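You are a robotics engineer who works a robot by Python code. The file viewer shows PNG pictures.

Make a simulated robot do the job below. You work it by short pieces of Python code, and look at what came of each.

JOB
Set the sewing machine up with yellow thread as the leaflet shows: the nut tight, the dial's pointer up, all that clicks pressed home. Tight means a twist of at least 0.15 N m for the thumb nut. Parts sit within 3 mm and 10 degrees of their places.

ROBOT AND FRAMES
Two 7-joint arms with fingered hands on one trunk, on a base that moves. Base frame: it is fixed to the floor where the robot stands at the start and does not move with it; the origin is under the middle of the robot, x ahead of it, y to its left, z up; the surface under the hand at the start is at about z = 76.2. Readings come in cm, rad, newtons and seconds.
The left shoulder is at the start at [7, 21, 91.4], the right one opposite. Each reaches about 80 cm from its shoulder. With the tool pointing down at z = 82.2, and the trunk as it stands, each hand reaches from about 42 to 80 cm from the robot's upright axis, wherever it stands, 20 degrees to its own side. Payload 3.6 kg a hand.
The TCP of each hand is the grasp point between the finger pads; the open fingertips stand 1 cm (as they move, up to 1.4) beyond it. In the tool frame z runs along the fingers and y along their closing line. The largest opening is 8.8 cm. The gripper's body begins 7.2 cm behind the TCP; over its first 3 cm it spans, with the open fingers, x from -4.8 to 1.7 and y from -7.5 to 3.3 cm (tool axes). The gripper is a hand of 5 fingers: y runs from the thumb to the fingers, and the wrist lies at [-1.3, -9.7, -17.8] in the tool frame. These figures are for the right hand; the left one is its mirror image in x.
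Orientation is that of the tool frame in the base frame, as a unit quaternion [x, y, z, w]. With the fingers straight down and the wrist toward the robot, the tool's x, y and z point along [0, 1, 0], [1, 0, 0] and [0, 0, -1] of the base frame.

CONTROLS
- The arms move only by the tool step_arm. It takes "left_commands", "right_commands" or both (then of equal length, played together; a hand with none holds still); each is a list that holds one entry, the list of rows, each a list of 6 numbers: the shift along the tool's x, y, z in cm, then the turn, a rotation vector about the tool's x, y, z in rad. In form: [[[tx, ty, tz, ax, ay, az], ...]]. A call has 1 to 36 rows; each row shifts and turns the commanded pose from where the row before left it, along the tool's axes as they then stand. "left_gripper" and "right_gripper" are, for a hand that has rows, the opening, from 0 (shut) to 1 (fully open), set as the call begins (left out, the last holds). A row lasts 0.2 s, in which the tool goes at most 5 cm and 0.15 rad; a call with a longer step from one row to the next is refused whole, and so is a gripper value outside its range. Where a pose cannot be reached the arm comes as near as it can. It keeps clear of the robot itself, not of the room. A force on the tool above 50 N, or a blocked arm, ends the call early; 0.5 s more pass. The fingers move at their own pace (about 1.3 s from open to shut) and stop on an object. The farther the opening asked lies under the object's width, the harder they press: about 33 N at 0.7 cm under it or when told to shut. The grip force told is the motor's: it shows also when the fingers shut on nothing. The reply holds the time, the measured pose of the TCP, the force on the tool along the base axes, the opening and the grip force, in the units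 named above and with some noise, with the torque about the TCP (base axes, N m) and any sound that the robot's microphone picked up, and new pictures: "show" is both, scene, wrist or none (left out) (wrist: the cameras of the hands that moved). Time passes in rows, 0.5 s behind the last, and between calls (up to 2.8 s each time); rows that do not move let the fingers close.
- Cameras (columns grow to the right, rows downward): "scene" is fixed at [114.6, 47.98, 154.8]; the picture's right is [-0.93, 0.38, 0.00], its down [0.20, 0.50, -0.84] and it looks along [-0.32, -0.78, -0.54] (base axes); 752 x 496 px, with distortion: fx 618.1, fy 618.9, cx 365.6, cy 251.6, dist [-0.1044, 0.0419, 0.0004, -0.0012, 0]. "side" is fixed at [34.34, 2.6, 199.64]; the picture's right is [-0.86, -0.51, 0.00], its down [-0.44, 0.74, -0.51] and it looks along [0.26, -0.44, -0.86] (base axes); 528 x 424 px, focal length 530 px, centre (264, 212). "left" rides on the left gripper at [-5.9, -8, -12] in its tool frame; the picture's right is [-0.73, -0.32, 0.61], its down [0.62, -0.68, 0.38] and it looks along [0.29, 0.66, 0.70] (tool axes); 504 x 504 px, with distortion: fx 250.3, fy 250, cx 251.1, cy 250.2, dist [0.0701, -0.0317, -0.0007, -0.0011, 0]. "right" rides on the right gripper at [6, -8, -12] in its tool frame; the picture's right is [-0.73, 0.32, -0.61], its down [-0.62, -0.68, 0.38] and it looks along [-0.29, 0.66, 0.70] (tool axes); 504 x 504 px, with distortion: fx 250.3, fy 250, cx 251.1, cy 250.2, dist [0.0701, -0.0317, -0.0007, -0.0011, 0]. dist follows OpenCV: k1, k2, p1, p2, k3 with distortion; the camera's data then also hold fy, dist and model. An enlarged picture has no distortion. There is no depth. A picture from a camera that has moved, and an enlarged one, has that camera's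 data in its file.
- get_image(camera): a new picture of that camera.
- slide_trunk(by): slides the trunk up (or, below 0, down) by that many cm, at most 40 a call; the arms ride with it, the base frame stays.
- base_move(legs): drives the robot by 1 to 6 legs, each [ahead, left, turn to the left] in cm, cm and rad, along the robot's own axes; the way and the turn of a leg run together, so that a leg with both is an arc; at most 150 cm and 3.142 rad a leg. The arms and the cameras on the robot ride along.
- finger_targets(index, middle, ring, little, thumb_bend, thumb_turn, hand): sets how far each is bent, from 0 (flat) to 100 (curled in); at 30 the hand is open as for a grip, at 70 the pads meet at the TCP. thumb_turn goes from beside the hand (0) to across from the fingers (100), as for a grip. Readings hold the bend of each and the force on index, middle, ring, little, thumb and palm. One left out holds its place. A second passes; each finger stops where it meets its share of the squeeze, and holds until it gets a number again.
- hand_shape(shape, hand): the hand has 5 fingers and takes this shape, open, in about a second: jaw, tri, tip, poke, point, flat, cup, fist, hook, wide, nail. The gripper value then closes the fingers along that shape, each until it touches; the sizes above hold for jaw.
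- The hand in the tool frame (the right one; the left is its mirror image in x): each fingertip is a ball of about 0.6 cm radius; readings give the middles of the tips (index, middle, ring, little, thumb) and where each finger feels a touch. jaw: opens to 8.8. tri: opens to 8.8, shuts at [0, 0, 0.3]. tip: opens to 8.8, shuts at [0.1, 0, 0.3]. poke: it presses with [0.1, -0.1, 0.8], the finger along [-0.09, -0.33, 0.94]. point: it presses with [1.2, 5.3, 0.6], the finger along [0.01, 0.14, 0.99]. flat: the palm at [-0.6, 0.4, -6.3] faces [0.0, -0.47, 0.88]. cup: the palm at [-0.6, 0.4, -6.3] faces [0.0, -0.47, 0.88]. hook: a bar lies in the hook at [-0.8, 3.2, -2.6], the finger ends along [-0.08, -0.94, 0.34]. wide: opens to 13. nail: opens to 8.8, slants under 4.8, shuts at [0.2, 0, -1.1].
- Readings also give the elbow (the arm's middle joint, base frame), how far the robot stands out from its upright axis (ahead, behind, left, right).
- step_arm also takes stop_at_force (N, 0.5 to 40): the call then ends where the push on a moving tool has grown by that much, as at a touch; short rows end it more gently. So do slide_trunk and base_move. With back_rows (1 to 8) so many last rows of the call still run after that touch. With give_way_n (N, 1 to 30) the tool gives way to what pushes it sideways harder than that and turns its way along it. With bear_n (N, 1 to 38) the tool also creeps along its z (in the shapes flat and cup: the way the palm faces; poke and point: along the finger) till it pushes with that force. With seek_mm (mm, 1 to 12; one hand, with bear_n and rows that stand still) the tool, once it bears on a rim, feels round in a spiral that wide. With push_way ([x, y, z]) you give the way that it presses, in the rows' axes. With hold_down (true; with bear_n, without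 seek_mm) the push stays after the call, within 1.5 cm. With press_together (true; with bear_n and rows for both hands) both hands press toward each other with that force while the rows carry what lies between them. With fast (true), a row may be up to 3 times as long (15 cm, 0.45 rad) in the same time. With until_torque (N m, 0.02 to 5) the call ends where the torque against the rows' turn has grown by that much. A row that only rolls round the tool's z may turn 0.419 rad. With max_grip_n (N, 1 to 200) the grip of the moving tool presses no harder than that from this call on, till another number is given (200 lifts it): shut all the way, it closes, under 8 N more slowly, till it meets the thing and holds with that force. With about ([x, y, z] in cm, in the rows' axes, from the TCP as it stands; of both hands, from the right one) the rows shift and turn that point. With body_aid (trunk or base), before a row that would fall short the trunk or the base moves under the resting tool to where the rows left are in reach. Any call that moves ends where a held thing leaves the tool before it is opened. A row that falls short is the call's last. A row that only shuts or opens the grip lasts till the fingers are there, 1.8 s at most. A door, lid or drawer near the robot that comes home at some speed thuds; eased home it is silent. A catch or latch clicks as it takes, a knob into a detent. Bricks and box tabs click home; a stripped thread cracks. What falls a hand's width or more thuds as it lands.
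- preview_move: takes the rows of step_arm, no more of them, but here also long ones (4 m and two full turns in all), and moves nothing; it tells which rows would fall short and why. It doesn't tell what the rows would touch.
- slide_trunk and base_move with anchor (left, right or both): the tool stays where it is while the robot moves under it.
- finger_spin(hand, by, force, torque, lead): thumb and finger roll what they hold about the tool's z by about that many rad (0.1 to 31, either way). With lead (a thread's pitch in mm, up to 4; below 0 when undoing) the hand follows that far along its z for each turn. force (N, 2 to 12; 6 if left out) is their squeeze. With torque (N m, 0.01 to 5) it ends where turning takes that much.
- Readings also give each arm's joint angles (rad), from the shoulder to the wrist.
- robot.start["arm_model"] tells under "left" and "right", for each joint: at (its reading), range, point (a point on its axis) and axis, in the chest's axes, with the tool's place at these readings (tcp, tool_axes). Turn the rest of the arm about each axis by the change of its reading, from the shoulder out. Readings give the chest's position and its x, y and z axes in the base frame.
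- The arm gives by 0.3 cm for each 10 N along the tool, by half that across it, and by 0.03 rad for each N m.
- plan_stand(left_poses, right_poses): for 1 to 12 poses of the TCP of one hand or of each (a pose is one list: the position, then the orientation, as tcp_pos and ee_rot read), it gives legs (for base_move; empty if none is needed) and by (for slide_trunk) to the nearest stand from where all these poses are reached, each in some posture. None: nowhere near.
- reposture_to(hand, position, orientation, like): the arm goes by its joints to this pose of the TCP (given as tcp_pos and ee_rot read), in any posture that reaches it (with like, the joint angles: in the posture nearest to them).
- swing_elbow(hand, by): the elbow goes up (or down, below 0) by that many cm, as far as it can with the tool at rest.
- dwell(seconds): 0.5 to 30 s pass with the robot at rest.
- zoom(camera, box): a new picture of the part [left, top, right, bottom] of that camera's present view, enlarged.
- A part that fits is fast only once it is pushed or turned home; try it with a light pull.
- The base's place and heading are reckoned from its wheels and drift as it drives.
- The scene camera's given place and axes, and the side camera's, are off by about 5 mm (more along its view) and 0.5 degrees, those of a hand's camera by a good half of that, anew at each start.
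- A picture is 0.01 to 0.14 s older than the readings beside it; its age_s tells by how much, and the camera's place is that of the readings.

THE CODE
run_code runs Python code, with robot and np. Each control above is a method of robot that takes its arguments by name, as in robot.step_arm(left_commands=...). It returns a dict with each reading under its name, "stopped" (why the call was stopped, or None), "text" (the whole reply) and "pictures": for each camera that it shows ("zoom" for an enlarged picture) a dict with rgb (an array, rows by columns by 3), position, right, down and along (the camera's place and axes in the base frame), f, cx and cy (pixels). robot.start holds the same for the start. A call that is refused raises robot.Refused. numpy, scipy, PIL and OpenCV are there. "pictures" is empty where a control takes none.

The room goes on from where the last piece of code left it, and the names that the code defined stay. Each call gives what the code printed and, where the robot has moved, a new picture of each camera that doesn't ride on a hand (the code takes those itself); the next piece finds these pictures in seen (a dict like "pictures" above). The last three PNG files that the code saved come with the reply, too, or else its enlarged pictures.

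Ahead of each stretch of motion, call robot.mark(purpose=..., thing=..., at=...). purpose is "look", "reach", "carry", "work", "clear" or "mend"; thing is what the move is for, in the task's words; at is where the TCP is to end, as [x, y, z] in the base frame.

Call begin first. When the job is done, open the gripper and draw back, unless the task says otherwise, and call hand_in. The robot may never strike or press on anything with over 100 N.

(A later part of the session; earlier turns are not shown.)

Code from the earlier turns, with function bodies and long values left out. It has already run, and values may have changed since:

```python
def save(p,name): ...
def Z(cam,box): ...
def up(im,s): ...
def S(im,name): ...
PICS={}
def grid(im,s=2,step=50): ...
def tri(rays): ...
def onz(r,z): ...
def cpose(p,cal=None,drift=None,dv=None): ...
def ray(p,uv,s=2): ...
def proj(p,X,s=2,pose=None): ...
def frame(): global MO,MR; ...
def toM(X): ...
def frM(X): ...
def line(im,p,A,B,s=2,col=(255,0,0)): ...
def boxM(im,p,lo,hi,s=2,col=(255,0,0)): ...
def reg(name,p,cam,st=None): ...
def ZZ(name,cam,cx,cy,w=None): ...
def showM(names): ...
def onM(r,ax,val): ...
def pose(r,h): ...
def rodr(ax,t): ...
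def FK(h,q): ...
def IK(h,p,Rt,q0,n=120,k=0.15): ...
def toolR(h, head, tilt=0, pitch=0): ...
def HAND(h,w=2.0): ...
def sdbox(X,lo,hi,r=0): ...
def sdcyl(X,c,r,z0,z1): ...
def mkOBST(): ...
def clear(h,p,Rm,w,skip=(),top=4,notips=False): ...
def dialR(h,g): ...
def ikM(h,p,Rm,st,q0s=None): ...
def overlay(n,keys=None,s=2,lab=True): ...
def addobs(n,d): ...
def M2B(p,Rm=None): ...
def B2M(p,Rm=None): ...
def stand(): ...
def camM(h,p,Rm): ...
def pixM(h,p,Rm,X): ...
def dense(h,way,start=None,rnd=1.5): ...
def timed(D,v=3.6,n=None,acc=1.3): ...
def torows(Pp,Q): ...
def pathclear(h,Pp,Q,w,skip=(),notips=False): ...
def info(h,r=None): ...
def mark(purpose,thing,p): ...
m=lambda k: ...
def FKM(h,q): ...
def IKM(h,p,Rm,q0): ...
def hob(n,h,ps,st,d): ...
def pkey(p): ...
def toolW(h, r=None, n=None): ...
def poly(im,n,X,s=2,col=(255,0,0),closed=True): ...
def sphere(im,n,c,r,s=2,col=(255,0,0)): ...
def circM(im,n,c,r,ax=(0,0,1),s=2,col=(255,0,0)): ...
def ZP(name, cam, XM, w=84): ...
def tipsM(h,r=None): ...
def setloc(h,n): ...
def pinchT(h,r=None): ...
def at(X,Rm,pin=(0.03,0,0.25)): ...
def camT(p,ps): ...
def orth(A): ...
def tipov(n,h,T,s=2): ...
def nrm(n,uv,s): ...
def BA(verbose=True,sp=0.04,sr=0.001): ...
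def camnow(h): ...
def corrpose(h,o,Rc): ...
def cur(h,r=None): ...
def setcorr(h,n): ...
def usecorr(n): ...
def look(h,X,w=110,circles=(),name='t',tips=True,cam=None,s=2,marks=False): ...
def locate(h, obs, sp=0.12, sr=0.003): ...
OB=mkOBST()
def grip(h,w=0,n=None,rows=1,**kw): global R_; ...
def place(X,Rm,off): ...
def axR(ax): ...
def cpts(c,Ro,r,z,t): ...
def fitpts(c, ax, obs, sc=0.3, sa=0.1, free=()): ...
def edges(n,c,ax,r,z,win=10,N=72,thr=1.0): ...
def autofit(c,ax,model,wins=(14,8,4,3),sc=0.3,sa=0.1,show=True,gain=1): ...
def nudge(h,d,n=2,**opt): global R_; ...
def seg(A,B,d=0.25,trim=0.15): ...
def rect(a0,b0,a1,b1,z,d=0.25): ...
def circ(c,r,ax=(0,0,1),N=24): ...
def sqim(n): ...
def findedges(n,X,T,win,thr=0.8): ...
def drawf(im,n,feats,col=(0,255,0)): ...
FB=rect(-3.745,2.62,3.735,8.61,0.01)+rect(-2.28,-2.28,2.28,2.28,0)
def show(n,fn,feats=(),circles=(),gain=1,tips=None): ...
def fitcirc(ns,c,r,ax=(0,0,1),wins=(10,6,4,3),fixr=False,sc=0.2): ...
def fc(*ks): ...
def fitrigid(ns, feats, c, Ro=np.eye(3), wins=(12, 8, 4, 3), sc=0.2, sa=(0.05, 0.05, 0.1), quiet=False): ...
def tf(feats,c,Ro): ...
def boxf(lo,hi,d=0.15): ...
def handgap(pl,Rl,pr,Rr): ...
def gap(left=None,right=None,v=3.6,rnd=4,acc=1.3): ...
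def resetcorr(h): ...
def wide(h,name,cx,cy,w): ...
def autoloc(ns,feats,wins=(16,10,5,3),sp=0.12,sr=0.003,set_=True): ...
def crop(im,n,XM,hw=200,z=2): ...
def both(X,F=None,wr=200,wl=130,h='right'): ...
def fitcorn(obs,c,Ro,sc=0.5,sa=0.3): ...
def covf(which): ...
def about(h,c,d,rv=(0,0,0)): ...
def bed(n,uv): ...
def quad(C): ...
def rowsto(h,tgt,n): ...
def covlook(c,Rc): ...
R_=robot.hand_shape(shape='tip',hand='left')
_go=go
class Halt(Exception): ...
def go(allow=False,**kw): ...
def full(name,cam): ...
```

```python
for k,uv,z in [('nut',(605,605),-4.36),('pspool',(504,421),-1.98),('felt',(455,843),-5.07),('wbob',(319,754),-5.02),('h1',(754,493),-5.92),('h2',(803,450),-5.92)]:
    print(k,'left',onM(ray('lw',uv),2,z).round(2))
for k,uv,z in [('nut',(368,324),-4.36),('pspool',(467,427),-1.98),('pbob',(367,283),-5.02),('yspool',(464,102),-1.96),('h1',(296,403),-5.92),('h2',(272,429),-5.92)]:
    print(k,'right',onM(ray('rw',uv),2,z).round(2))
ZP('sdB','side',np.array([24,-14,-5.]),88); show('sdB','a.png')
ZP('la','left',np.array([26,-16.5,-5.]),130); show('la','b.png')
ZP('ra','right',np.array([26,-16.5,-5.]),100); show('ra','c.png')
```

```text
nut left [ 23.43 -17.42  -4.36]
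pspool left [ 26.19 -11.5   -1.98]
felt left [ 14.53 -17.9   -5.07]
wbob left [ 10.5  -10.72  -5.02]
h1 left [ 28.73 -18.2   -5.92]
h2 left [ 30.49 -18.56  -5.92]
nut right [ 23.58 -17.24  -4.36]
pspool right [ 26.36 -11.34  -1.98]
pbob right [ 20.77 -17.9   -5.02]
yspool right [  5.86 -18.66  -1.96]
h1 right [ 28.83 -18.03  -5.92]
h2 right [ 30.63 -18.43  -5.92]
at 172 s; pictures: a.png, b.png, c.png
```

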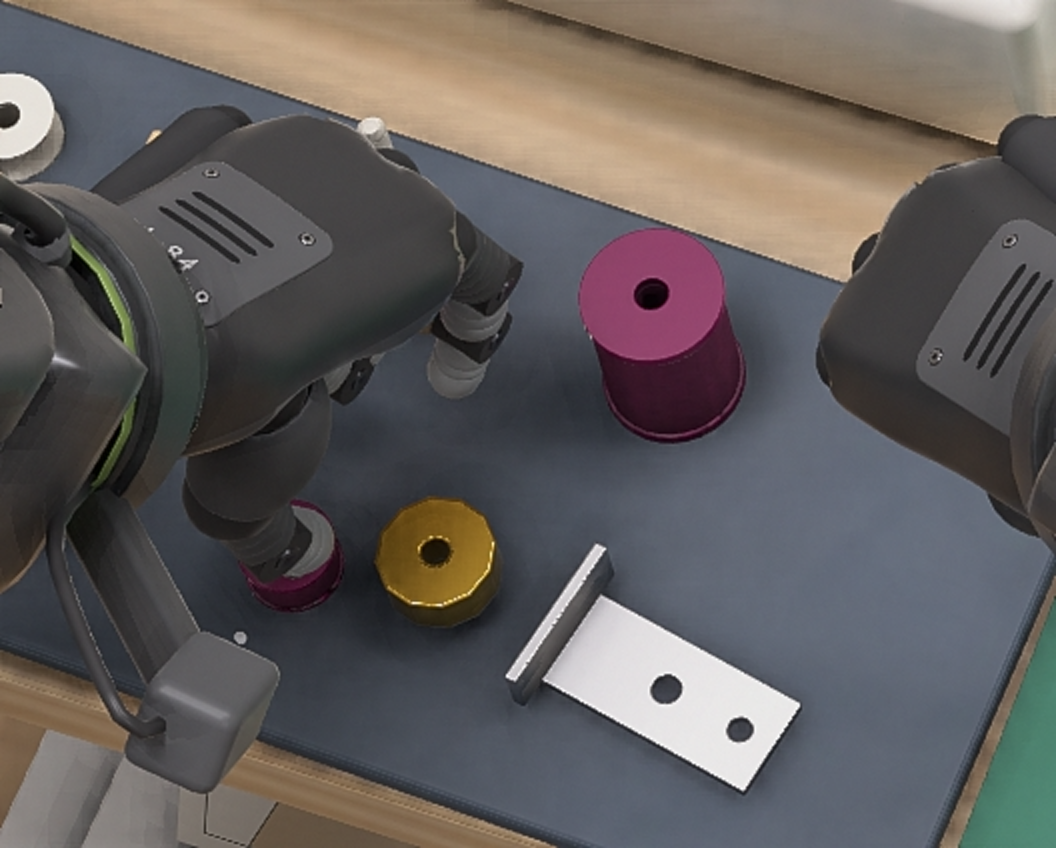

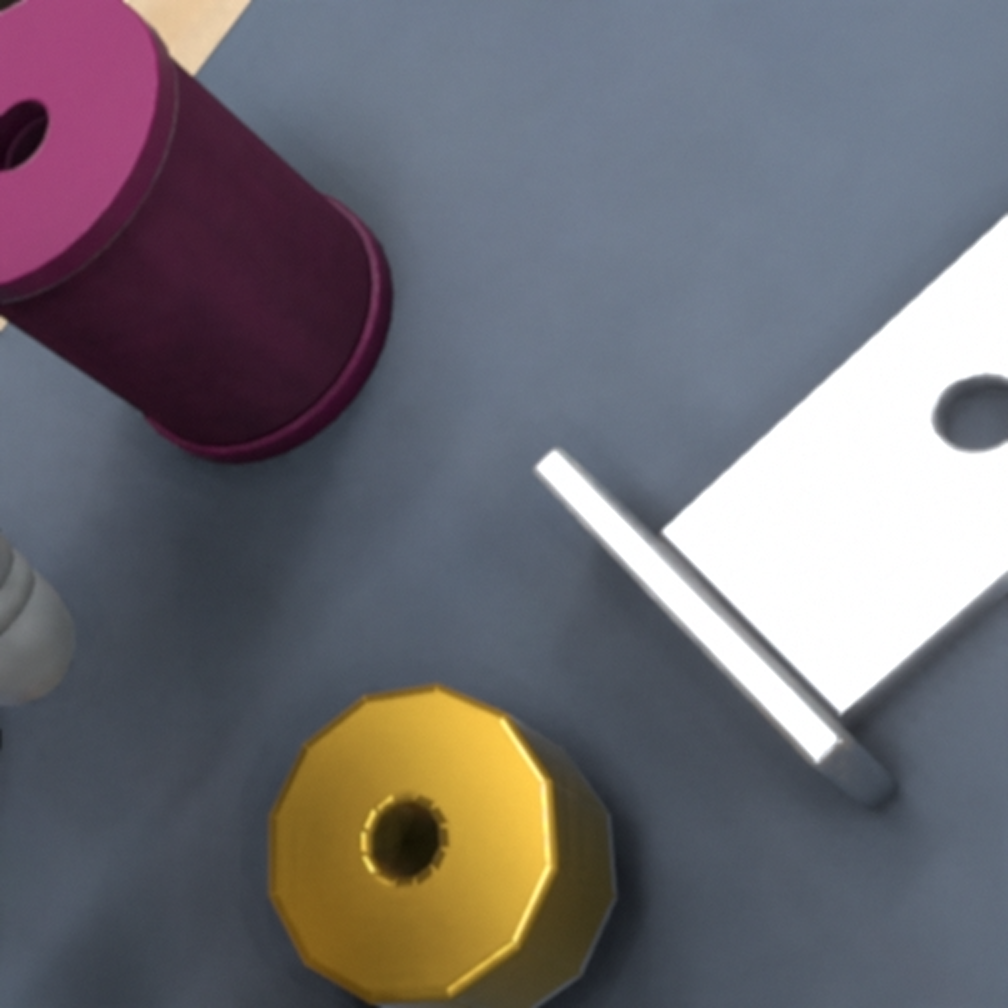

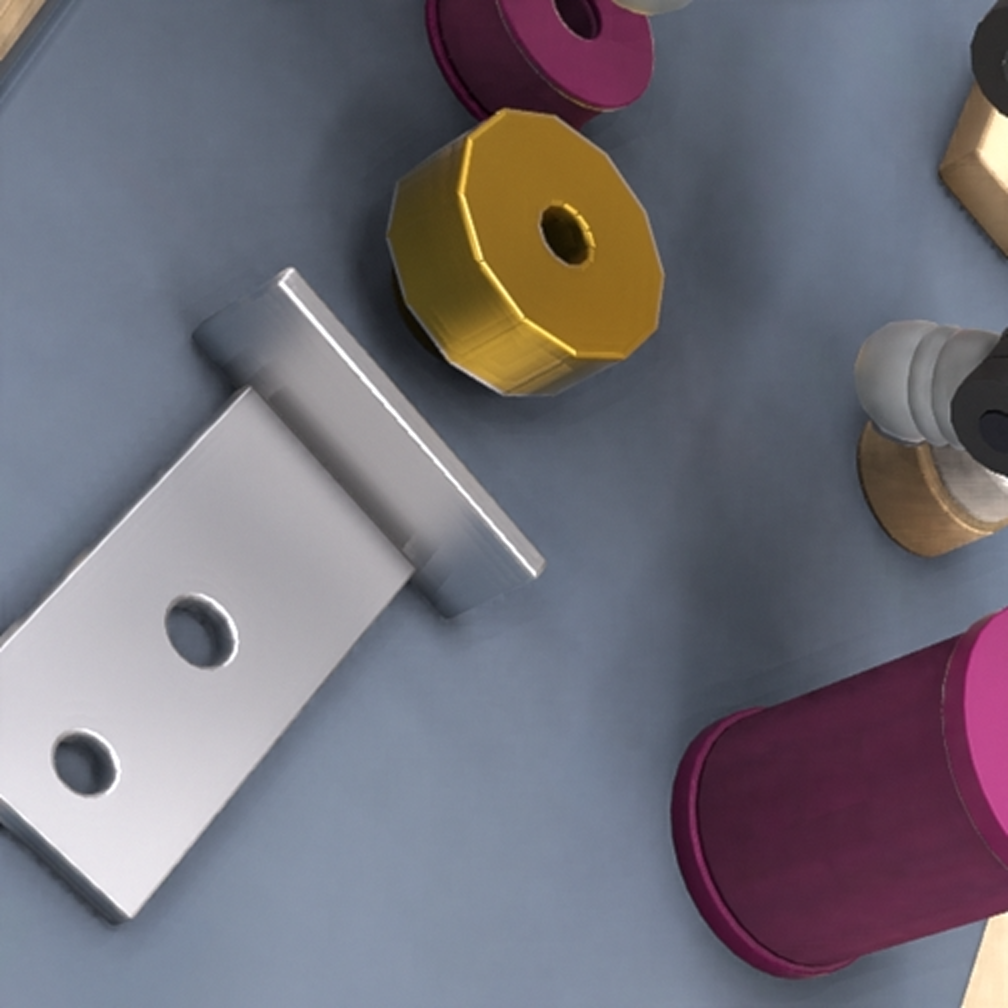

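```python
N={}
for k,uv,z in [('nut',(435,551),-4.36),('pspool',(652,293),-1.98),('h1',(666,688),-5.92),('h2',(740,729),-5.92),('pintop',(372,125),1.8),('f1a',(597,545),-4.85),('f1b',(607,549),-4.85),('f2a',(506,676),-4.85),('f2b',(516,681),-4.85),('c1',(800,705),-5.92),('c2',(745,790),-5.92),('c3',(603,596),-5.92),('c4',(544,680),-5.92)]:
    N[k]=onM(ray('sdB',uv),2,z); print(k,N[k].round(2))
for k,obs in {'nut':[('sdB',(435,551)),('la',(405,840)),('ra',(567,234))],'h1':[('sdB',(666,688)),('la',(981,412)),('ra',(201,630))],'f2a':[('sdB',(506,676)),('la',(819,763)),('ra',(292,267))],'f1a':[('sdB',(597,545)),('la',(535,466)),('ra',(546,563))]}.items():
    x,e=tri([ray(*o) for o in obs]); print(k,toM(x).round(2),np.round(e,2))
print({k:(o[0],[np.round(x,2).tolist() for x in o[1:]]) for k,o in OB.items()})
```

```text
nut [ 23.61 -17.43  -4.36]
pspool [ 26.35 -11.58  -1.98]
h1 [ 28.84 -18.23  -5.92]
h2 [ 30.62 -18.59  -5.92]
pintop [ 20.64 -11.36   1.8 ]
f1a [ 26.59 -16.11  -4.85]
f1b [ 26.82 -16.13  -4.85]
f2a [ 25.91 -19.35  -4.85]
f2b [ 26.15 -19.39  -4.85]
c1 [ 31.6  -17.72  -5.92]
c2 [ 31.2  -19.78  -5.92]
c3 [ 26.84 -16.75  -5.92]
c4 [ 26.38 -18.84  -5.92]
nut [ 23.46 -17.27  -4.55] [0.11 0.07 0.1 ]
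h1 [ 28.77 -18.11  -6.07] [0.07 0.02 0.09]
f2a [ 25.79 -19.23  -5.  ] [0.1  0.05 0.09]
f1a [ 26.48 -15.93  -4.97] [0.14 0.06 0.11]
{'bed': ('b', [[-5.8, -4.3, -6.3], [31.8, 13.4, 0.0], 0.5]), 'head': ('b', [[-3.8, 4.0, 6.4], [3.6, 12.4, 20.5], 0.5]), 'arm': ('b', [[1.7, 4.2, 13.5], [31.7, 12.2, 20.5], 0.5]), 'col': ('b', [[21.8, 1.2, 0.0], [31.8, 13.2, 18.4], 0.5]), 'table': ('b', [[-8.8, -21.8, -10.0], [150.0, 36.0, -6.24], 0]), 'lever': ('b', [[1.6, 3.3, 15.3], [2.1, 4.2, 18.1], 0]), 'yspool': ('c', [[4.11, -17.9, -1.97], 1.55, -6.24, -1.97]), 'pspool': ('c', [[24.45, -9.96, -1.97], 1.55, -6.24, -1.97]), 'pbob': ('c', [[18.74, -16.61, -5.01], 1.03, -6.24, -5.01]), 'wbob': ('c', [[8.74, -9.67, -5.01], 1.03, -6.24, -5.01]), 'felt': ('c', [[13.03, -16.62, -5.08], 1.65, -6.24, -5.08]), 'nut': ('c', [[21.92, -15.89, -4.36], 1.25, -6.24, -4.36]), 'cap': ('c', [[-5.14, -14.51, -4.89], 1.7, -6.24, -5.99]), 'caphub': ('c', [[-5.14, -14.51, -4.89], 0.8, -6.24, -4.89]), 'dial': ('c', [[2.9, -11.5], 2.2, -6.24, -4.33]), 'pin': ('c', [[18.75, -9.98, 1.8], 0.33, -6.24, 1.9]), 'pinbase': ('c', [[18.75, -9.98, 1.8], 0.9, -6.24, -4.6]), 'foot': ('c', [[-3.0, -10.0], 1.5, -6.24, -4.1]), 'fence': ('b', [[24.3, -17.8, -6.24], [25.2, -14.3, -4.8], 0]), 'stud': ('c', [[7.2, -0.19, 1.52], 0.25, 0, 1.55]), 'pbar': ('c', [[0.0, 7.6], 0.35, 1.4, 7]), 'needle': ('c', [[0.0, 5.6], 0.1, 2.3, 7]), 'rib': ('b', [[-1.0, -0.2, 0.0], [1.0, 0.2, 0.37], 0]), 'block': ('b', [[12.0, -10.8, -6.24], [14.5, -8.3, -5.3], 0])}
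at 172 s; pictures: none, as the robot has not moved
```

```python
old=np.array([[21.92,-15.89],[24.44,-9.96],[27.2,-16.54],[28.98,-16.84],[18.75,-9.98]]); new=np.array([N[k][:2] for k in('nut','pspool','h1','h2','pintop')])
mo,mn=old.mean(0),new.mean(0); Hh=(old-mo).T@(new-mn); th=np.arctan2(Hh[0,1]-Hh[1,0],Hh[0,0]+Hh[1,1]); R2=np.array([[np.cos(th),-np.sin(th)],[np.sin(th),np.cos(th)]])
matT=lambda x: R2@(np.array(x[:2],float)-mo)+mn
print(np.degrees(th),np.array([matT(o) for o in old])-new)
for k in ['yspool','pspool','pbob','wbob','felt','nut','cap','caphub','dial','pin','pinbase','foot']:
    o=OB[k]; OB[k]=(o[0],np.r_[matT(o[1]),0])+tuple(o[2:]); print(k,OB[k][1].round(2))
OB['fence']=('b',np.array([25.9,-19.4,-6.24]),np.array([26.8,-16.1,-4.8]),0); OB['block']=('b',np.array([13.7,-12.0,-6.24]),np.array([16.6,-9.2,-5.3]),0)
locate('left',[('la',N['nut'],(405,840)),('la',N['h1'],(981,412)),('la',N['f2a'],(819,763)),('la',N['f1a'],(535,466)),('la',N['f1b'],(556,449)),('la',N['f2b'],(841,740)),('la',N['c3'],(662,531)),('la',N['c4'],(842,713)),('lw',N['pspool'],(504,421)),('lw','shaft_tip',(139,146)),('lw','tri_tip',(46,72))])
locate('right',[('ra',N['nut'],(567,234)),('ra',N['h1'],(201,630)),('ra',N['h2'],(86,763)),('ra',N['f2a'],(292,267)),('ra',N['f1a'],(546,563)),('ra',N['c1'],(132,917)),('ra',N['c4'],(249,388)),('ra',N['c3'],(414,570)),('rw',N['pspool'],(467,427))])
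print(cur('left')[0],cur('right')[0])
c,r,q=fitcirc(['sdB','la','ra'],N['nut'],0.27); print('nut hole',c,r,q); NUT=c
for k,r0 in(('h1',.33),('h2',.28)): print(k,fitcirc(['sdB','ra'],N[k],r0))
for hd in (72,78,85):
    p,Rm=at(NUT+[0,0,-0.55],toolR('left',hd,0)); print(hd,clear('left',p,Rm,3.58,top=6))
for hd in (50,60,70,80,90,100):
    p,Rm=at([7.21,-0.19,1.6],toolR('left',hd,0)); print(hd,clear('left',p,Rm,3.0,top=4,skip=('stud',)))
```

```text
-2.0697033442825274 [[-0.00667849  0.03019965]
 [-0.01382937  0.01717988]
 [ 0.01304795 -0.01202853]
 [ 0.00226322 -0.01516702]
 [ 0.0051967  -0.02018397]]
yspool [  5.73 -18.76   0.  ]
pspool [ 26.34 -11.57   0.  ]
pbob [ 20.39 -18.     0.  ]
wbob [ 10.66 -10.71   0.  ]
felt [ 14.69 -17.81   0.  ]
nut [ 23.6 -17.4   0. ]
cap [ -3.4  -15.05   0.  ]
caphub [ -3.4  -15.05   0.  ]
dial [  4.75 -12.33   0.  ]
pin [ 20.65 -11.38   0.  ]
pinbase [ 20.65 -11.38   0.  ]
foot [ -1.09 -10.61   0.  ]
resid [-1.5  0.3 -3.1  1.  -1.1 -0.1  1.9  1.9  0.7 -0.4  0.4 -0.3  2.5 -1.4
  1.3 -0.7 -1.4  0.1 -0.8 -2.4  0.6  1.3]
corr left tcp shift [ 0.186  0.012 -0.13 ] total [ 0.19  0.01 -0.13] [ 0.02 -0.03 -0.14]
resid [ 1.4 -1.3  1.5  0.7  0.4  0.4  0.3  1.5 -1.8 -0.9 -1.6 -0.6  0.6 -0.3
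 -1.   0.6  0.2 -1.1]
corr right tcp shift [-0.05  -0.123 -0.125] total [-0.05 -0.12 -0.13] [-0.1   0.08  0.03]
[ 22.08750893 -16.16192849  -2.85853588] [ 36.97846627 -14.34213185   4.04842546]
nut hole [ 23.60939683 -17.41251554  -4.38690683] 0.30068385038914813 91/121
h1 (array([ 28.82891124, -18.22786093,  -5.99413788]), np.float64(0.3154973222182086), '91/96')
h2 (array([ 30.60093378, -18.58767159,  -5.97738132]), np.float64(0.26561979734967384), '94/96')
72 [(0.45, 'nut', 'tdist'), (0.68, 'table', 'idist'), (0.97, 'pspool', 'iprox'), (1.12, 'fence', 'idist'), (1.33, 'pbob', 'tdist'), (2.04, 'pin', 'rprox')]
78 [(0.45, 'nut', 'tdist'), (0.68, 'table', 'idist'), (0.99, 'pspool', 'iprox'), (1.35, 'fence', 'idist'), (1.57, 'pbob', 'tdist'), (2.13, 'pin', 'rprox')]
85 [(0.45, 'nut', 'tdist'), (0.68, 'table', 'idist'), (1.1, 'pspool', 'iprox'), (1.63, 'fence', 'idist'), (1.83, 'pbob', 'tdist'), (2.34, 'pin', 'rprox')]
50 [(0.89, 'head', 'palm3'), (0.98, 'bed', 'idist'), (3.13, 'arm', 'palm3'), (3.28, 'lever', 'flange')]
60 [(0.66, 'head', 'lprox'), (0.98, 'bed', 'idist'), (3.44, 'arm', 'palm3'), (4.05, 'lever', 'flange')]
70 [(0.7, 'head', 'lprox'), (0.98, 'bed', 'idist'), (3.62, 'arm', 'palm2'), (4.25, 'needle', 'lprox')]
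80 [(0.98, 'bed', 'idist'), (1.11, 'head', 'lprox'), (3.7, 'arm', 'palm2'), (4.27, 'needle', 'lprox')]
90 [(0.98, 'bed', 'idist'), (1.41, 'head', 'rprox'), (3.8, 'arm', 'palm2'), (4.52, 'needle', 'lprox')]
100 [(0.98, 'bed', 'idist'), (1.69, 'head', 'rprox'), (3.93, 'arm', 'palm2'), (4.94, 'needle', 'rprox')]
at 172 s; pictures: none, as the robot has not moved
```

```python
an=[]
for uv in [(437,685),(503,714),(548,778),(554,868),(517,945),(450,995),(367,698),(304,747),(270,818),(273,893)]:
    X=onM(ray('la',uv),2,-4.39)-NUT; an.append(np.degrees(np.arctan2(X[1],X[0]))%30); print(np.hypot(*X[:2]).round(2),round(an[-1],1),end=' | ')
print()
for uv in [(465,197),(482,260),(522,318),(577,354),(626,357)]:
    X=onM(ray('ra',uv),2,-4.39)-NUT; print(np.hypot(*X[:2]).round(2),round(np.degrees(np.arctan2(X[1],X[0]))%30,1),end=' | ')
# head height: vertical edge from top vertex to bottom vertex
top=onM(ray('ra',(522,318)),2,-4.39); o,d=ray('ra',(449,364)); o=toM(o); d=d@MR; t=np.dot(top[:2]-o[:2],d[:2])/np.dot(d[:2],d[:2]); print('\nbottom of head',o+t*d,top)
```

```text
1.24 27.5 | 1.24 28.5 | 1.25 29.1 | 1.25 28.0 | 1.23 29.2 | 1.23 29.7 | 1.21 26.5 | 1.2 28.5 | 1.21 29.0 | 1.18 28.5 | 
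1.21 0.3 | 1.24 28.4 | 1.25 26.6 | 1.24 27.2 | 1.23 27.2 | 
bottom of head [ 24.87854665 -17.44784777  -5.53308287] [ 24.86110537 -17.48601682  -4.39      ]
at 172 s; pictures: none, as the robot has not moved
```

```python
Rn=toolR('left',73.3,0); pin_=pinchT('left'); print(pin_)
tg=at(NUT+[0,0,-0.5],Rn,pin=(pin_[0],pin_[1],0.27))
way=[(tg[0]+[0,0,1.7],Rn),tg]
go(left=way,rnd=0.6,v=1.6,dry=True,skip=())
mark('reach','thumb nut',tg[0])
go(left=way,rnd=0.6,v=1.6,acc=0.9,pad=1,opt=dict(stop_at_force=6))
look('left',NUT,110,name='la'); look('left',NUT,80,name='ra',cam='right')
print(fitcirc(['la'],NUT,0.3,fixr=True,wins=(25,12,6,3)))
C=[(NUT,0.3),(NUT,1.24)]
show('la','a.png',circles=C,tips='left'); show('ra','b.png',circles=C,tips='left'); print(tipsM('left'))
```

```text
[ 0.02  -0.08   0.265]
left 4 rows [(0.37, 'nut', 'tdist', 6), (0.75, 'pin', 'rprox', 0), (0.75, 'table', 'idist', 7)]
every row is in reach
left fingertips at the last pose, as now bent (base frame): [[79.7, -31.5, 78.2], [80.6, -28.9, 82.5], [82.0, -28.7, 83.2], [82.9, -28.7, 83.7], [80.0, -26.8, 78.3]]
left M [ 23.67 -17.38  -4.73] F [-0.1  0.1 -0.8] w 3.58 grip 0.0 ff [0.1, 0.0, 0.0, 0.0, 0.0, 0.0] q [ 1.    0.23 -1.93  1.82  0.21 -1.33  1.7 ]
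   tips [0.06, 2.26, 0.32] [-0.02, -2.42, 0.21] stopped None {"left joints allow a turn about the tool's z of": [1.396, -1.222]}
(array([ 23.43046737, -16.93479072,  -5.32981142]), np.float64(0.29992741763923303), '37/43')
(array([ 24.273597  , -15.20720559,  -5.05447416]), array([ 22.97367783, -19.70378654,  -4.94552509]))
at 179 s; pictures: scene, side, a.png, b.png
```

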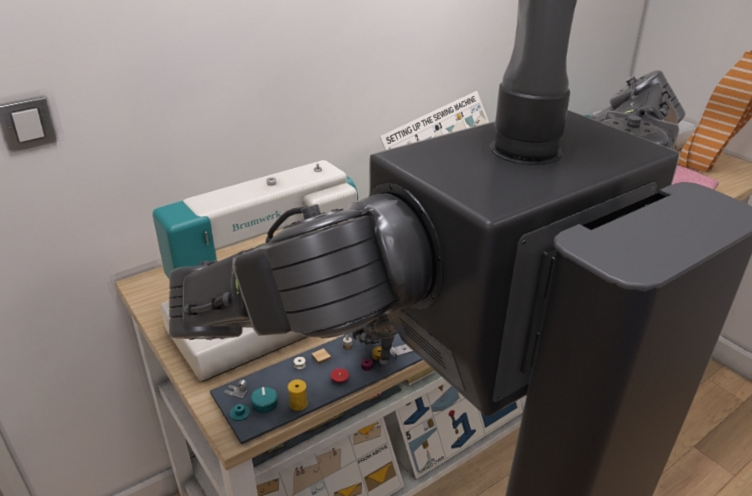

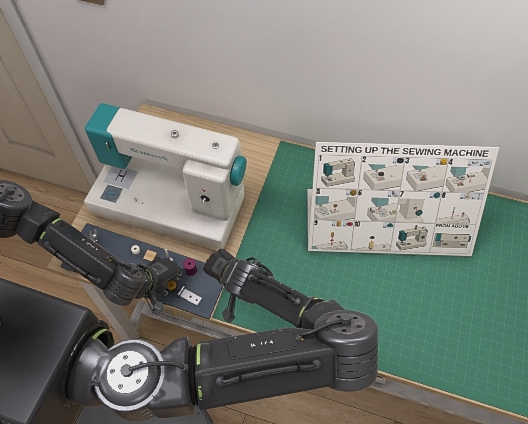

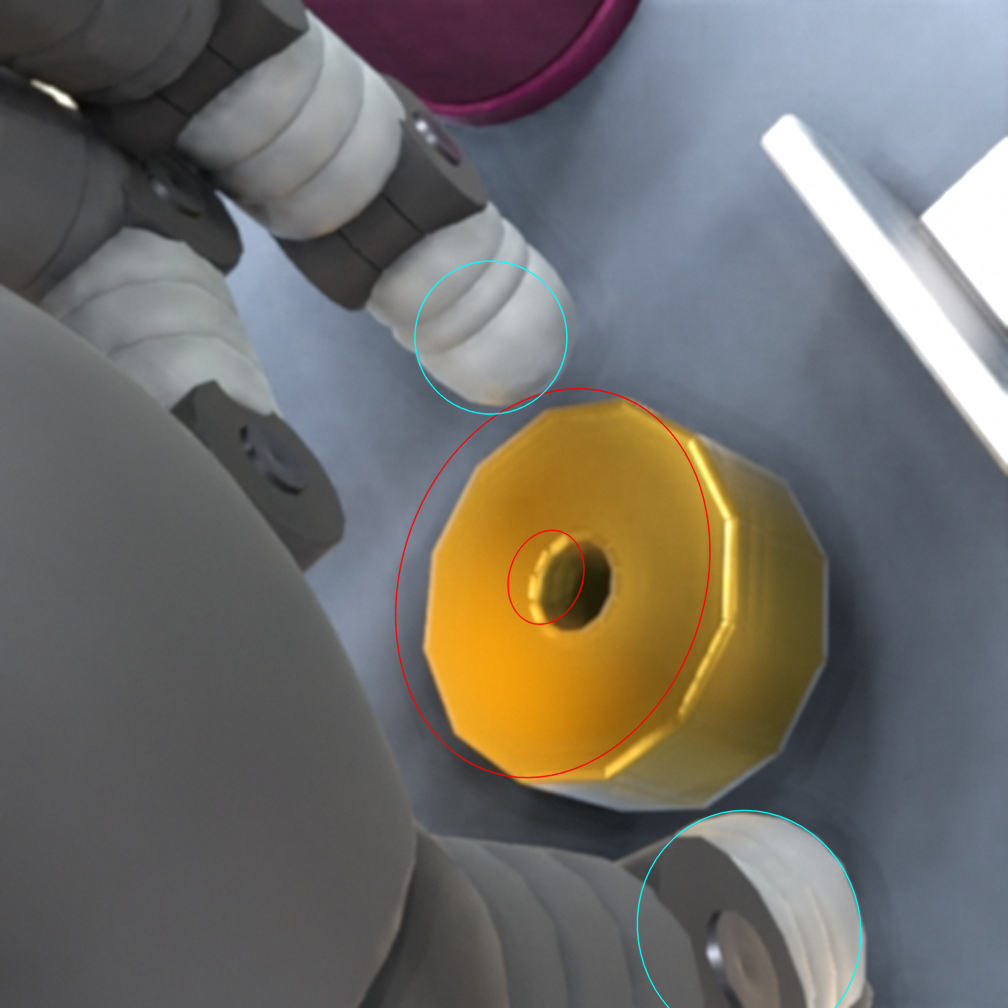

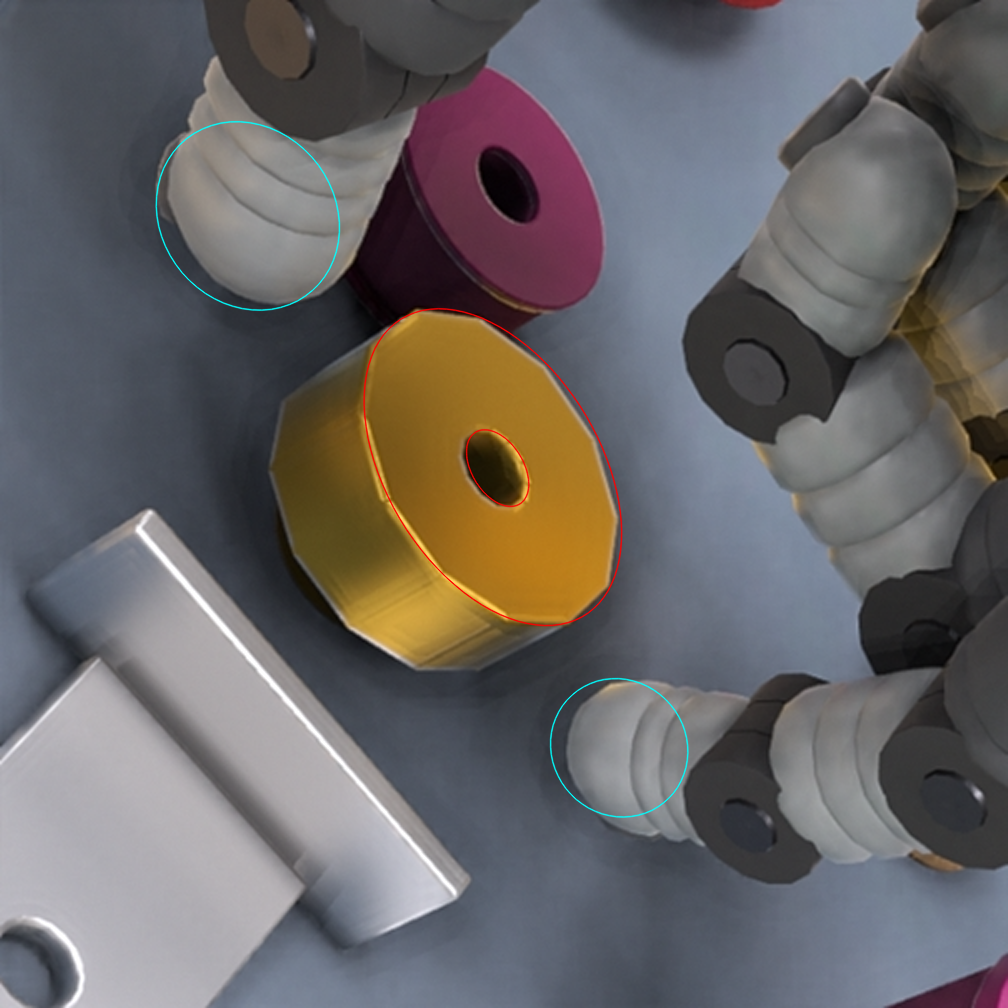

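```python
locate('left',[('la',NUT,(570,585)),('la',N['f1a'],(762,140)),('la',N['f1b'],(790,114)),('la',N['c3'],(921,217))],sp=0.1,sr=0.002)
ti,tt=tipsM('left'); print(ti,tt,(ti+tt)/2-NUT, cur('left')[1].T@((ti+tt)/2-NUT))
show('ra','b.png',circles=C,tips='left')
```

```text
resid [-0.8 -0.4  1.1  0.7 -1.4  0.9  1.1 -1.4]
corr left tcp shift [-0.029  0.051  0.171] total [0.16 0.06 0.04] [ 0.01 -0.04 -0.05]
[ 24.24158615 -15.15483107  -4.88367631] [ 22.94876408 -19.65345367  -4.77456231] [-0.01422172  0.00837317 -0.44221248] [0.01642617 0.00375579 0.44219941]
at 179 s; pictures: b.png
```

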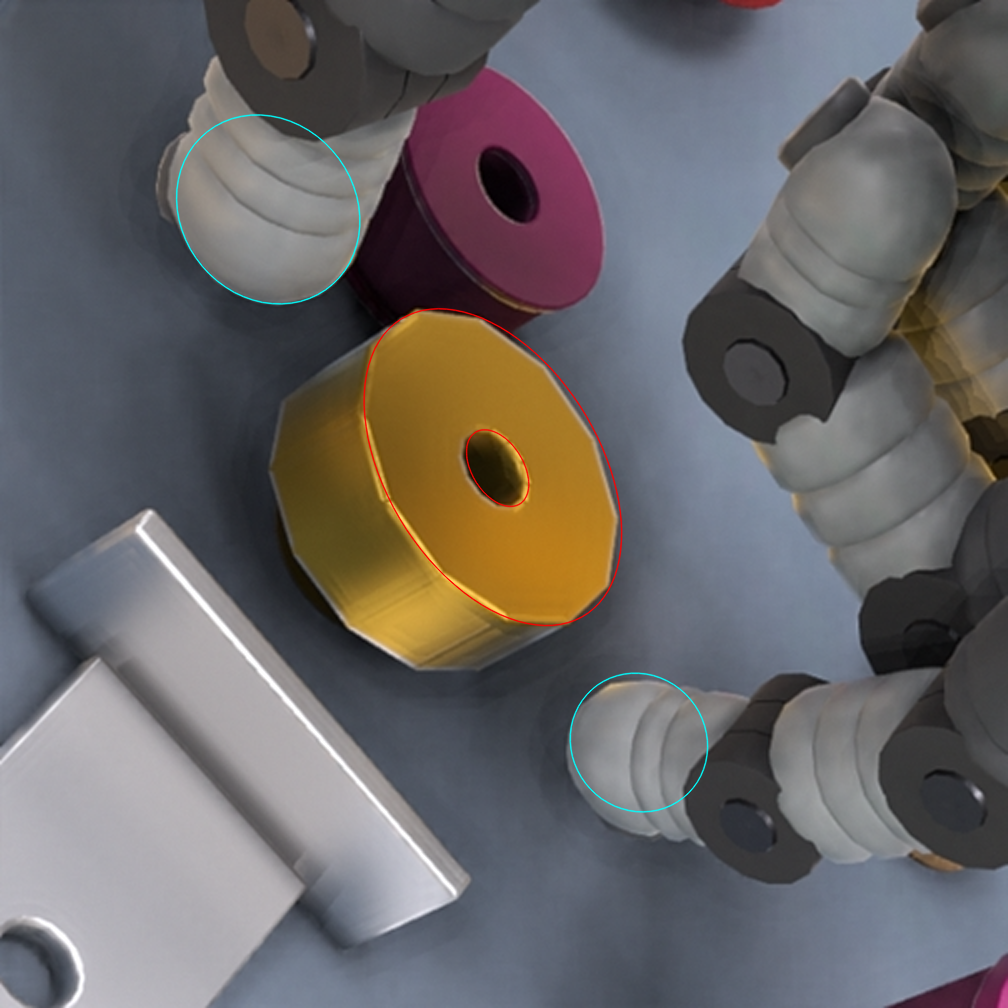

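```python
grip('left',0,n=10,rows=1)
look('left',NUT,110,name='la'); look('left',NUT,80,name='ra',cam='right')
show('la','a.png',circles=C,tips='left'); show('ra','b.png',circles=C,tips='left'); print(tipsM('left'))
```

```text
left M [ 23.64 -17.33  -4.57] F [ 0.8 -0.7 -0.7] w 2.06 grip 9.6 ff [8.3, 0.0, 0.0, 0.0, 8.3, 0.0] q [ 1.    0.23 -1.93  1.82  0.21 -1.33  1.7 ]
   tips [-0.03, 1.5, 0.33] [0.0, -1.63, 0.15] stopped None {'left_mean force': [0.15, 0.22, -0.13], 'left_touch': [[-0.02, 1.13, 0.29], None, None, None, [0.04, -1.24, 0.19]], 'right_mean force': [-0.08, -0.01, -0.15], "left joints allow a turn about the tool's z of": [1.396, -1.222]}
(array([ 24.10631257, -15.90671442,  -4.90294281]), array([ 23.1617336 , -18.89099734,  -4.72398475]))
at 185 s; pictures: scene, side, a.png, b.png
```

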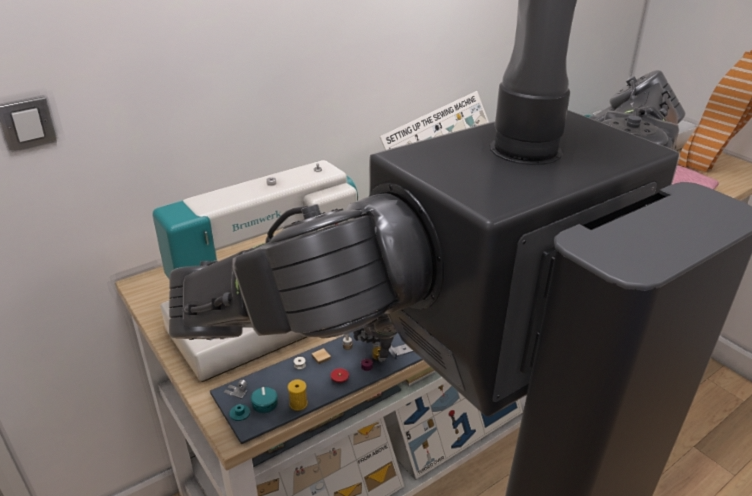

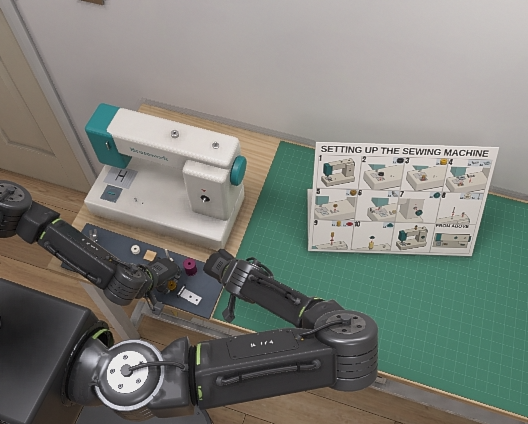

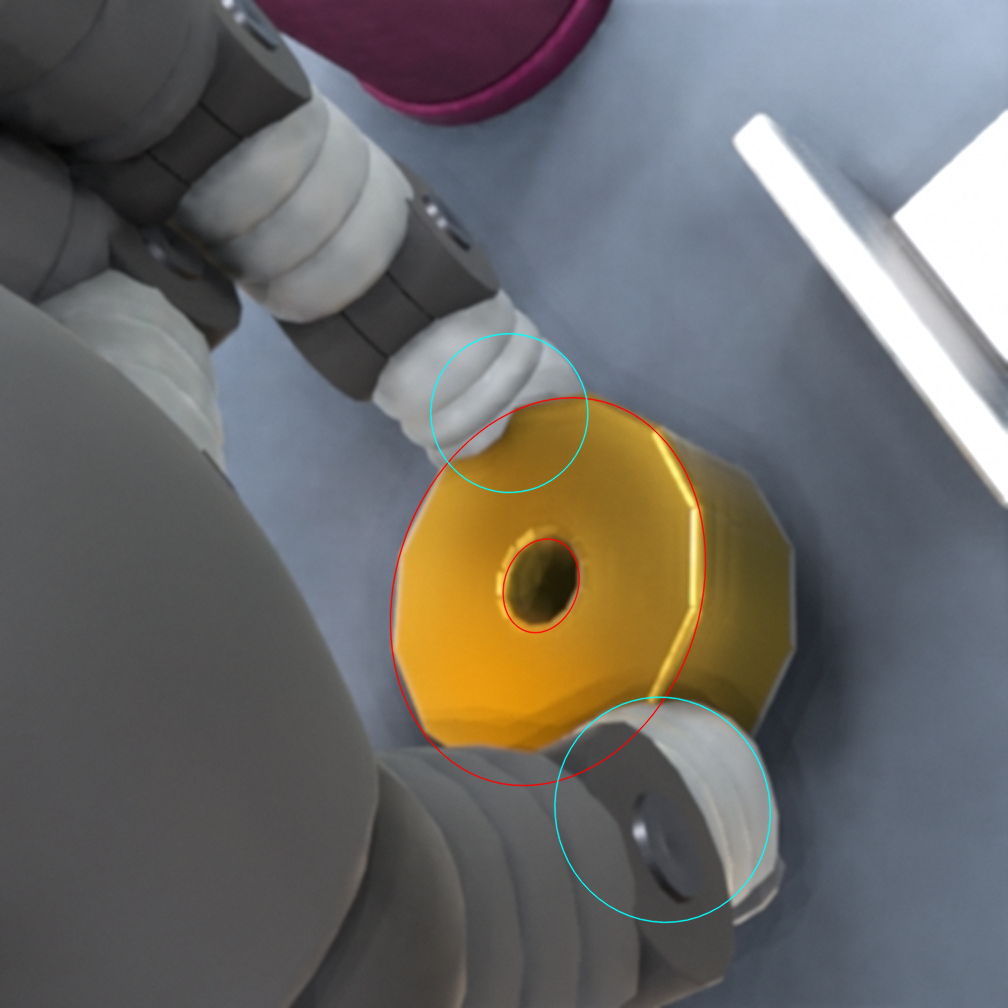

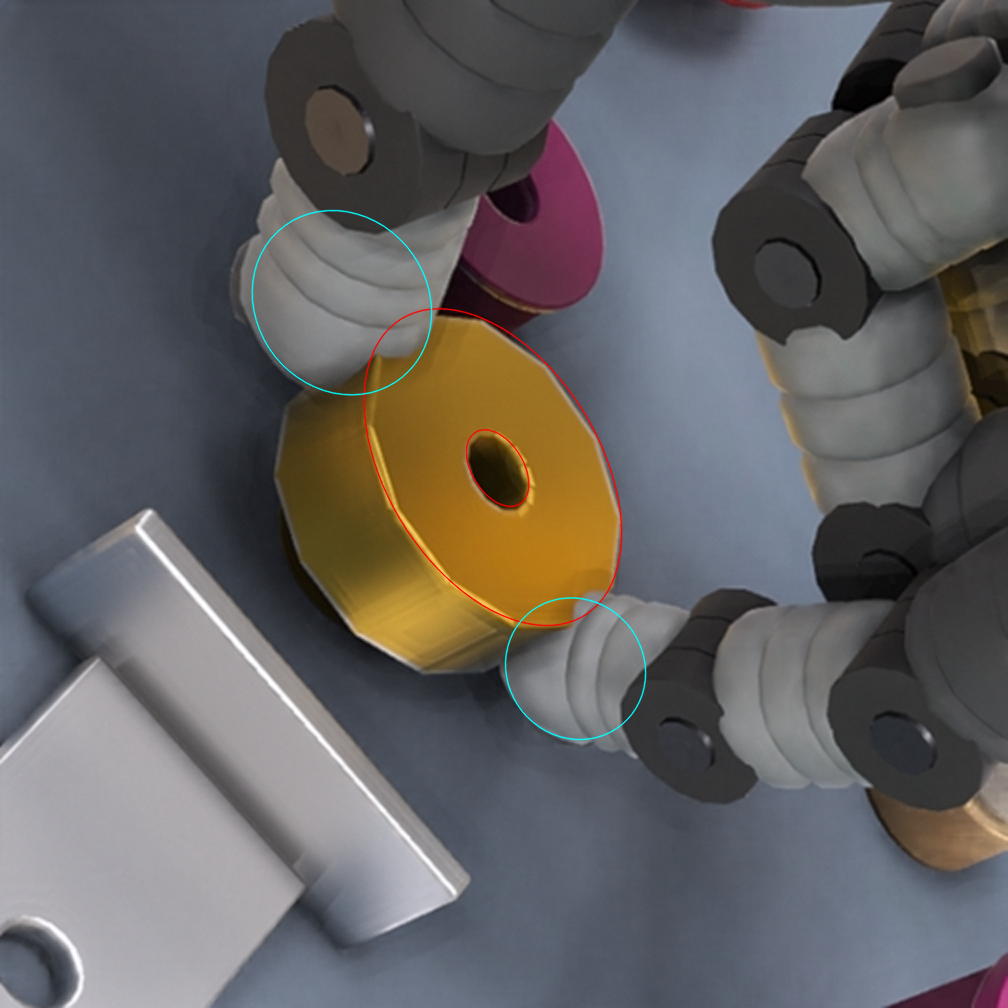

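```python
locate('left',[('la',N['f1a'],(733,140)),('la',N['f1b'],(760,114)),('la',N['c3'],(894,216)),('la',NUT+[0,0.03,0],(541,577))],sp=0.1,sr=0.002)
p,Rm=cur('left'); NOFF=Rm.T@(NUT+[0.0,0.03,0]-p); print('nut top in tool',NOFF)
OB.pop('nut',None)
GA=np.radians(-11.55); GR=rodr([0,0,1],GA); GC=np.array([28.83,-18.228,-5.97])
# guide model about the big hole on the plate's top
GF=circ([0,0,0],0.315,N=16)+circ([1.8,0,0],0.265,N=14)+seg([-2.3,1.06,0],[2.6,1.06,0])+seg([-2.3,-1.06,0],[2.6,-1.06,0])+seg([2.62,-1.06,0],[2.62,1.06,0])+rect(-2.63,-1.66,-2.39,1.66,1.12)
for k in('c1','c2','c3','c4','f1a','f1b','f2a','f2b'): print(k,(GR.T@(N[k]-GC)).round(2),end=' ')
print()
for tl in(0,-10,-20):
    for nm,X,hd in(('pick',GC+GR@[-2.51,0,0.75],168.45),('place',np.array([7.2-2.51,-0.2,1.0]),180)):
        p,Rm=at(X,toolR('right',hd,tl)); q,err,mg,_=IKM('right',p,Rm,np.array(R_['right_joint angles'])); print(tl,nm,q.round(2),round(err,2),round(mg,2),clear('right',p,Rm,1.2,skip=('fence',),notips=True,top=3))
pr,Rr=at(np.array([7.2-2.51,-0.2,1.0]),toolR('right',180,-20))
for pk,hd in(((-5,-9,6),60),((0,-10,3),70),((-1,-9,3),80),((-2,-9,3),90),((0,-12,3),90)):
    Rm=toolR('left',hd,0); q,err,mg,_=IKM('left',pk,Rm,np.array(R_['left_joint angles'])); print(pk,hd,q.round(2),round(err,2),round(mg,2),handgap(np.array(pk,float),Rm,pr,Rr),clear('left',np.array(pk,float),Rm,2.1,top=2))
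for hd in(70,80,90,100):
    p,Rm=at([7.21,-0.19,1.6],toolR('left',hd,0)); q,err,mg,_=IKM('left',p,Rm,np.array(R_['left_joint angles'])); print(hd,q.round(2),round(err,2),round(mg,2))
print([j['range'] for j in robot.start['arm_model']['left']['joints']] if 'joints' in robot.start['arm_model']['left'] else robot.start['arm_model']['left'].keys())
```

```text
resid [ 1.5  0.3 -0.6  0.5  0.4 -1.5 -1.1  0.4]
corr left tcp shift [-0.002 -0.061  0.06 ] total [ 0.15 -0.    0.1 ] [ 0.01 -0.04 -0.05]
nut top in tool [ 0.0292434   0.00219309 -0.1265704 ]
c1 [2.61 1.05 0.05] c2 [ 2.64 -1.05  0.05] c3 [-2.25  1.05  0.05] c4 [-2.27 -1.09  0.05] f1a [-2.62  1.63  1.12] f1b [-2.39  1.66  1.12] f2a [-2.63 -1.68  1.12] f2b [-2.4  -1.67  1.12] 
0 pick [ 0.7   0.83 -1.42  1.86  1.14 -0.67 -0.46] 0.0 0.65 [(0.43, 'pspool', 'lprox'), (1.54, 'table', 'imid'), (2.39, 'pbob', 'imid')]
0 place [ 1.07 -0.12 -1.31  0.66  1.58 -0.96 -1.04] 0.0 0.28 [(-2.53, 'arm', 'wrist'), (-0.63, 'head', 'lprox'), (0.33, 'stud', 'tprox')]
-10 pick [ 0.63  0.86 -1.41  1.95  0.78 -0.63 -0.28] 0.0 0.56 [(1.38, 'pspool', 'lprox'), (1.48, 'table', 'imid'), (2.29, 'pbob', 'imid')]
-10 place [ 1.03 -0.   -1.37  0.95  1.37 -0.82 -0.87] 0.0 0.4 [(0.33, 'stud', 'tprox'), (0.57, 'head', 'lprox'), (0.62, 'arm', 'wrist')]
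-20 pick [ 0.52  0.86 -1.36  2.02  0.43 -0.63 -0.15] 0.0 0.5 [(1.4, 'table', 'imid'), (2.19, 'pbob', 'imid'), (2.32, 'pspool', 'lprox')]
-20 place [ 0.99  0.07 -1.4   1.13  1.11 -0.71 -0.71] 0.0 0.47 [(0.34, 'stud', 'tprox'), (1.38, 'bed', 'imid'), (1.46, 'head', 'lprox')]
(-5, -9, 6) 60 [ 0.77  1.2  -1.22  2.08  0.8  -0.77  0.54] 0.0 0.43 (5.0, 'iprox', 'iprox') [(6.22, 'bed', 'idist'), (9.09, 'rib', 'idist')]
(0, -10, 3) 70 [ 0.73  1.03 -1.3   2.11  0.46 -0.96  0.95] 0.0 0.4 (2.6, 'iprox', 'palm1') [(4.61, 'bed', 'idist'), (6.25, 'foot', 'tdist')]
(-1, -9, 3) 80 [ 0.77  1.01 -1.33  2.1   0.39 -1.05  1.14] 0.0 0.36 (2.2, 'iprox', 'iprox') [(3.75, 'bed', 'idist'), (6.25, 'foot', 'tdist')]
(-2, -9, 3) 90 [ 0.83  1.   -1.41  2.11  0.35 -1.16  1.35] 0.0 0.25 (3.2, 'iprox', 'iprox') [(3.73, 'bed', 'idist'), (6.25, 'foot', 'tdist')]
(0, -12, 3) 90 [ 0.82  0.99 -1.47  2.2   0.28 -1.25  1.43] 0.0 0.16 (4.5, 'iprox', 'palm1') [(6.19, 'bed', 'imid'), (6.23, 'foot', 'idist')]
70 [ 0.94  0.67 -1.39  1.69  0.57 -0.94  0.88] 0.0 0.47
80 [ 0.98  0.65 -1.46  1.7   0.49 -1.05  1.13] 0.0 0.37
90 [ 1.07  0.61 -1.58  1.7   0.46 -1.14  1.38] 0.0 0.27
100 [ 1.2   0.55 -1.75  1.68  0.51 -1.22  1.65] 0.0 0.19
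dict_keys(['at', 'range', 'point', 'axis', 'slides', 'tcp', 'tool_axes'])
at 185 s; pictures: none, as the robot has not moved
```

```python
p,Rl=cur('left')
L=[(p+[0,-0.2,3.5],Rl),(np.array([21.5,-17.8,3.0]),Rl),(np.array([-1,-10.,3.2]),toolR('left',75,0))]
Rg=toolR('right',168.45,-20); GP=GC+GR@[-2.51,0,0.75]
tg=at(GP,Rg,pin=(0.0,-0.05,0.25))
Rr=[(tg[0]+[3,0,6],Rg),(tg[0]+[0,0,1.8],Rg)]
print(gap(L,Rr,rnd=2.5))
go(left=L,right=Rr,rw=1.4,rnd=2.5,dry=True)
```

```text
(6.0, 'iprox', 'iprox', 3)
left 12 rows [(0.86, 'table', 'idist', 0), (1.12, 'fence', 'idist', 0), (1.14, 'pspool', 'iprox', 0)]
right 12 rows [(0.96, 'fence', 'tdist', 28), (2.18, 'table', 'idist', 28), (3.09, 'pbob', 'imid', 28)]
every row is in reach
left fingertips at the last pose, as now bent (base frame): [[105.5, -32.2, 85.9], [106.2, -30.6, 91.1], [107.6, -30.4, 91.5], [108.6, -30.2, 91.9], [105.6, -29.1, 86.0]]
right fingertips at the last pose, as now bent (base frame): [[76.9, -29.3, 79.5], [76.8, -28.7, 83.8], [76.5, -29.8, 84.9], [76.5, -30.5, 85.7], [77.1, -30.0, 79.9]]
at 187 s; pictures: scene, side
```

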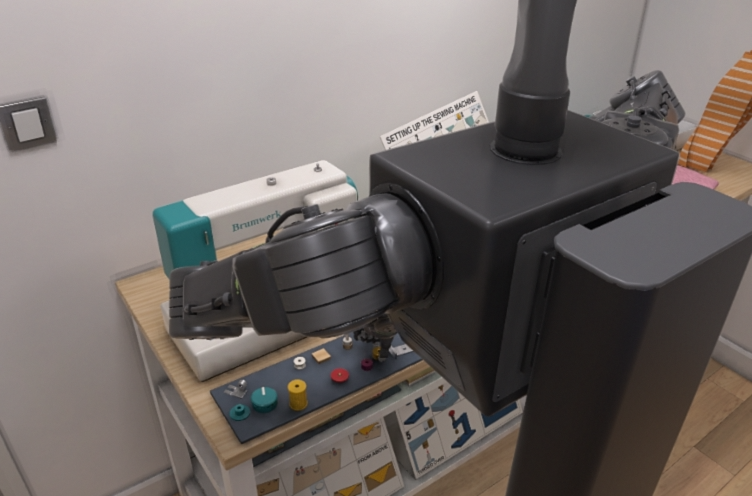

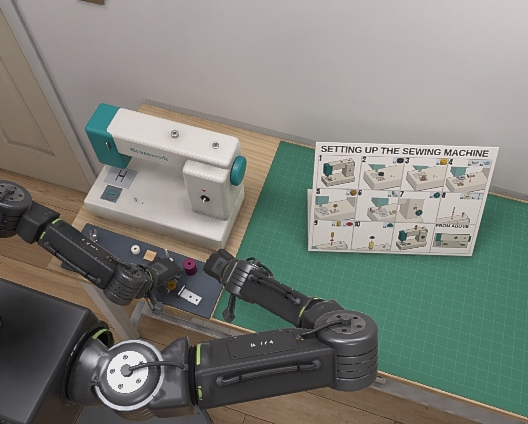

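```python
mark('reach','seam guide',tg[0])
go(left=L,right=Rr,rw=1.4,rnd=2.5,v=3.2,pad=1)
GF=circ([0,0,0],0.315,N=16)+circ([1.8,0,0],0.265,N=14)+seg([-2.3,1.06,0],[2.6,1.06,0])+seg([-2.3,-1.06,0],[2.6,-1.06,0])+seg([2.62,-1.06,0],[2.62,1.06,0])+rect(-2.63,-1.66,-2.39,1.66,1.12)
look('right',GC+[-0.8,0,0.3],170,name='ra'); autoloc('ra',tf(GF,GC,GR),wins=(25,14,8,4,3))
show('ra','a.png',feats=tf(GF,GC,GR),tips='right')
full('lw','left'); usecorr('lw'); show('lw','b.png',feats=FB)
print(tipsM('right'),GP)
```

```text
left M [ -1.06 -10.2    3.18] F [-0.3  0.1 -0.5] w 2.03 grip 10.3 ff [8.3, 0.0, 0.1, 0.0, 8.3, 0.1] q [ 1.44  0.99 -2.14  2.14  0.34 -0.86  1.5 ]
   tips [-0.03, 1.5, 0.33] [-0.05, -1.58, 0.22] stopped None {'left_touch': [[0.0, 1.19, 0.3], None, None, None, [-0.11, -1.22, 0.18]], "left joints allow a turn about the tool's z of": [0.698, -1.745], "right joints allow a turn about the tool's z of": [2.269, -0.698]}
right M [ 26.26 -17.8   -3.16] F [0.2 0.1 0.3] w 1.25 grip 0.1 ff [0.0, 0.1, 0.1, 0.1, 0.1, 0.0] q [ 1.03  0.86 -1.94  2.08  0.18 -0.57  0.4 ]
   tips [-0.01, 1.27, 0.35] [-0.02, -1.39, 0.23] stopped None {'left_touch': [[0.0, 1.19, 0.3], None, None, None, [-0.11, -1.22, 0.18]], "left joints allow a turn about the tool's z of": [0.698, -1.745], "right joints allow a turn about the tool's z of": [2.269, -0.698]}
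right located: inliers 42 / 63 of 102; corr right tcp shift [ 0.055  0.039 -0.151] total [-0.   -0.1  -0.25] [-0.18 -0.06  0.11]
(array([ 25.10071729, -17.38243203,  -3.64389949]), array([ 27.6998041 , -17.94777511,  -3.52046939])) [ 26.37082662 -17.72544026  -5.22      ]
at 192 s; pictures: scene, side, a.png, b.png
```

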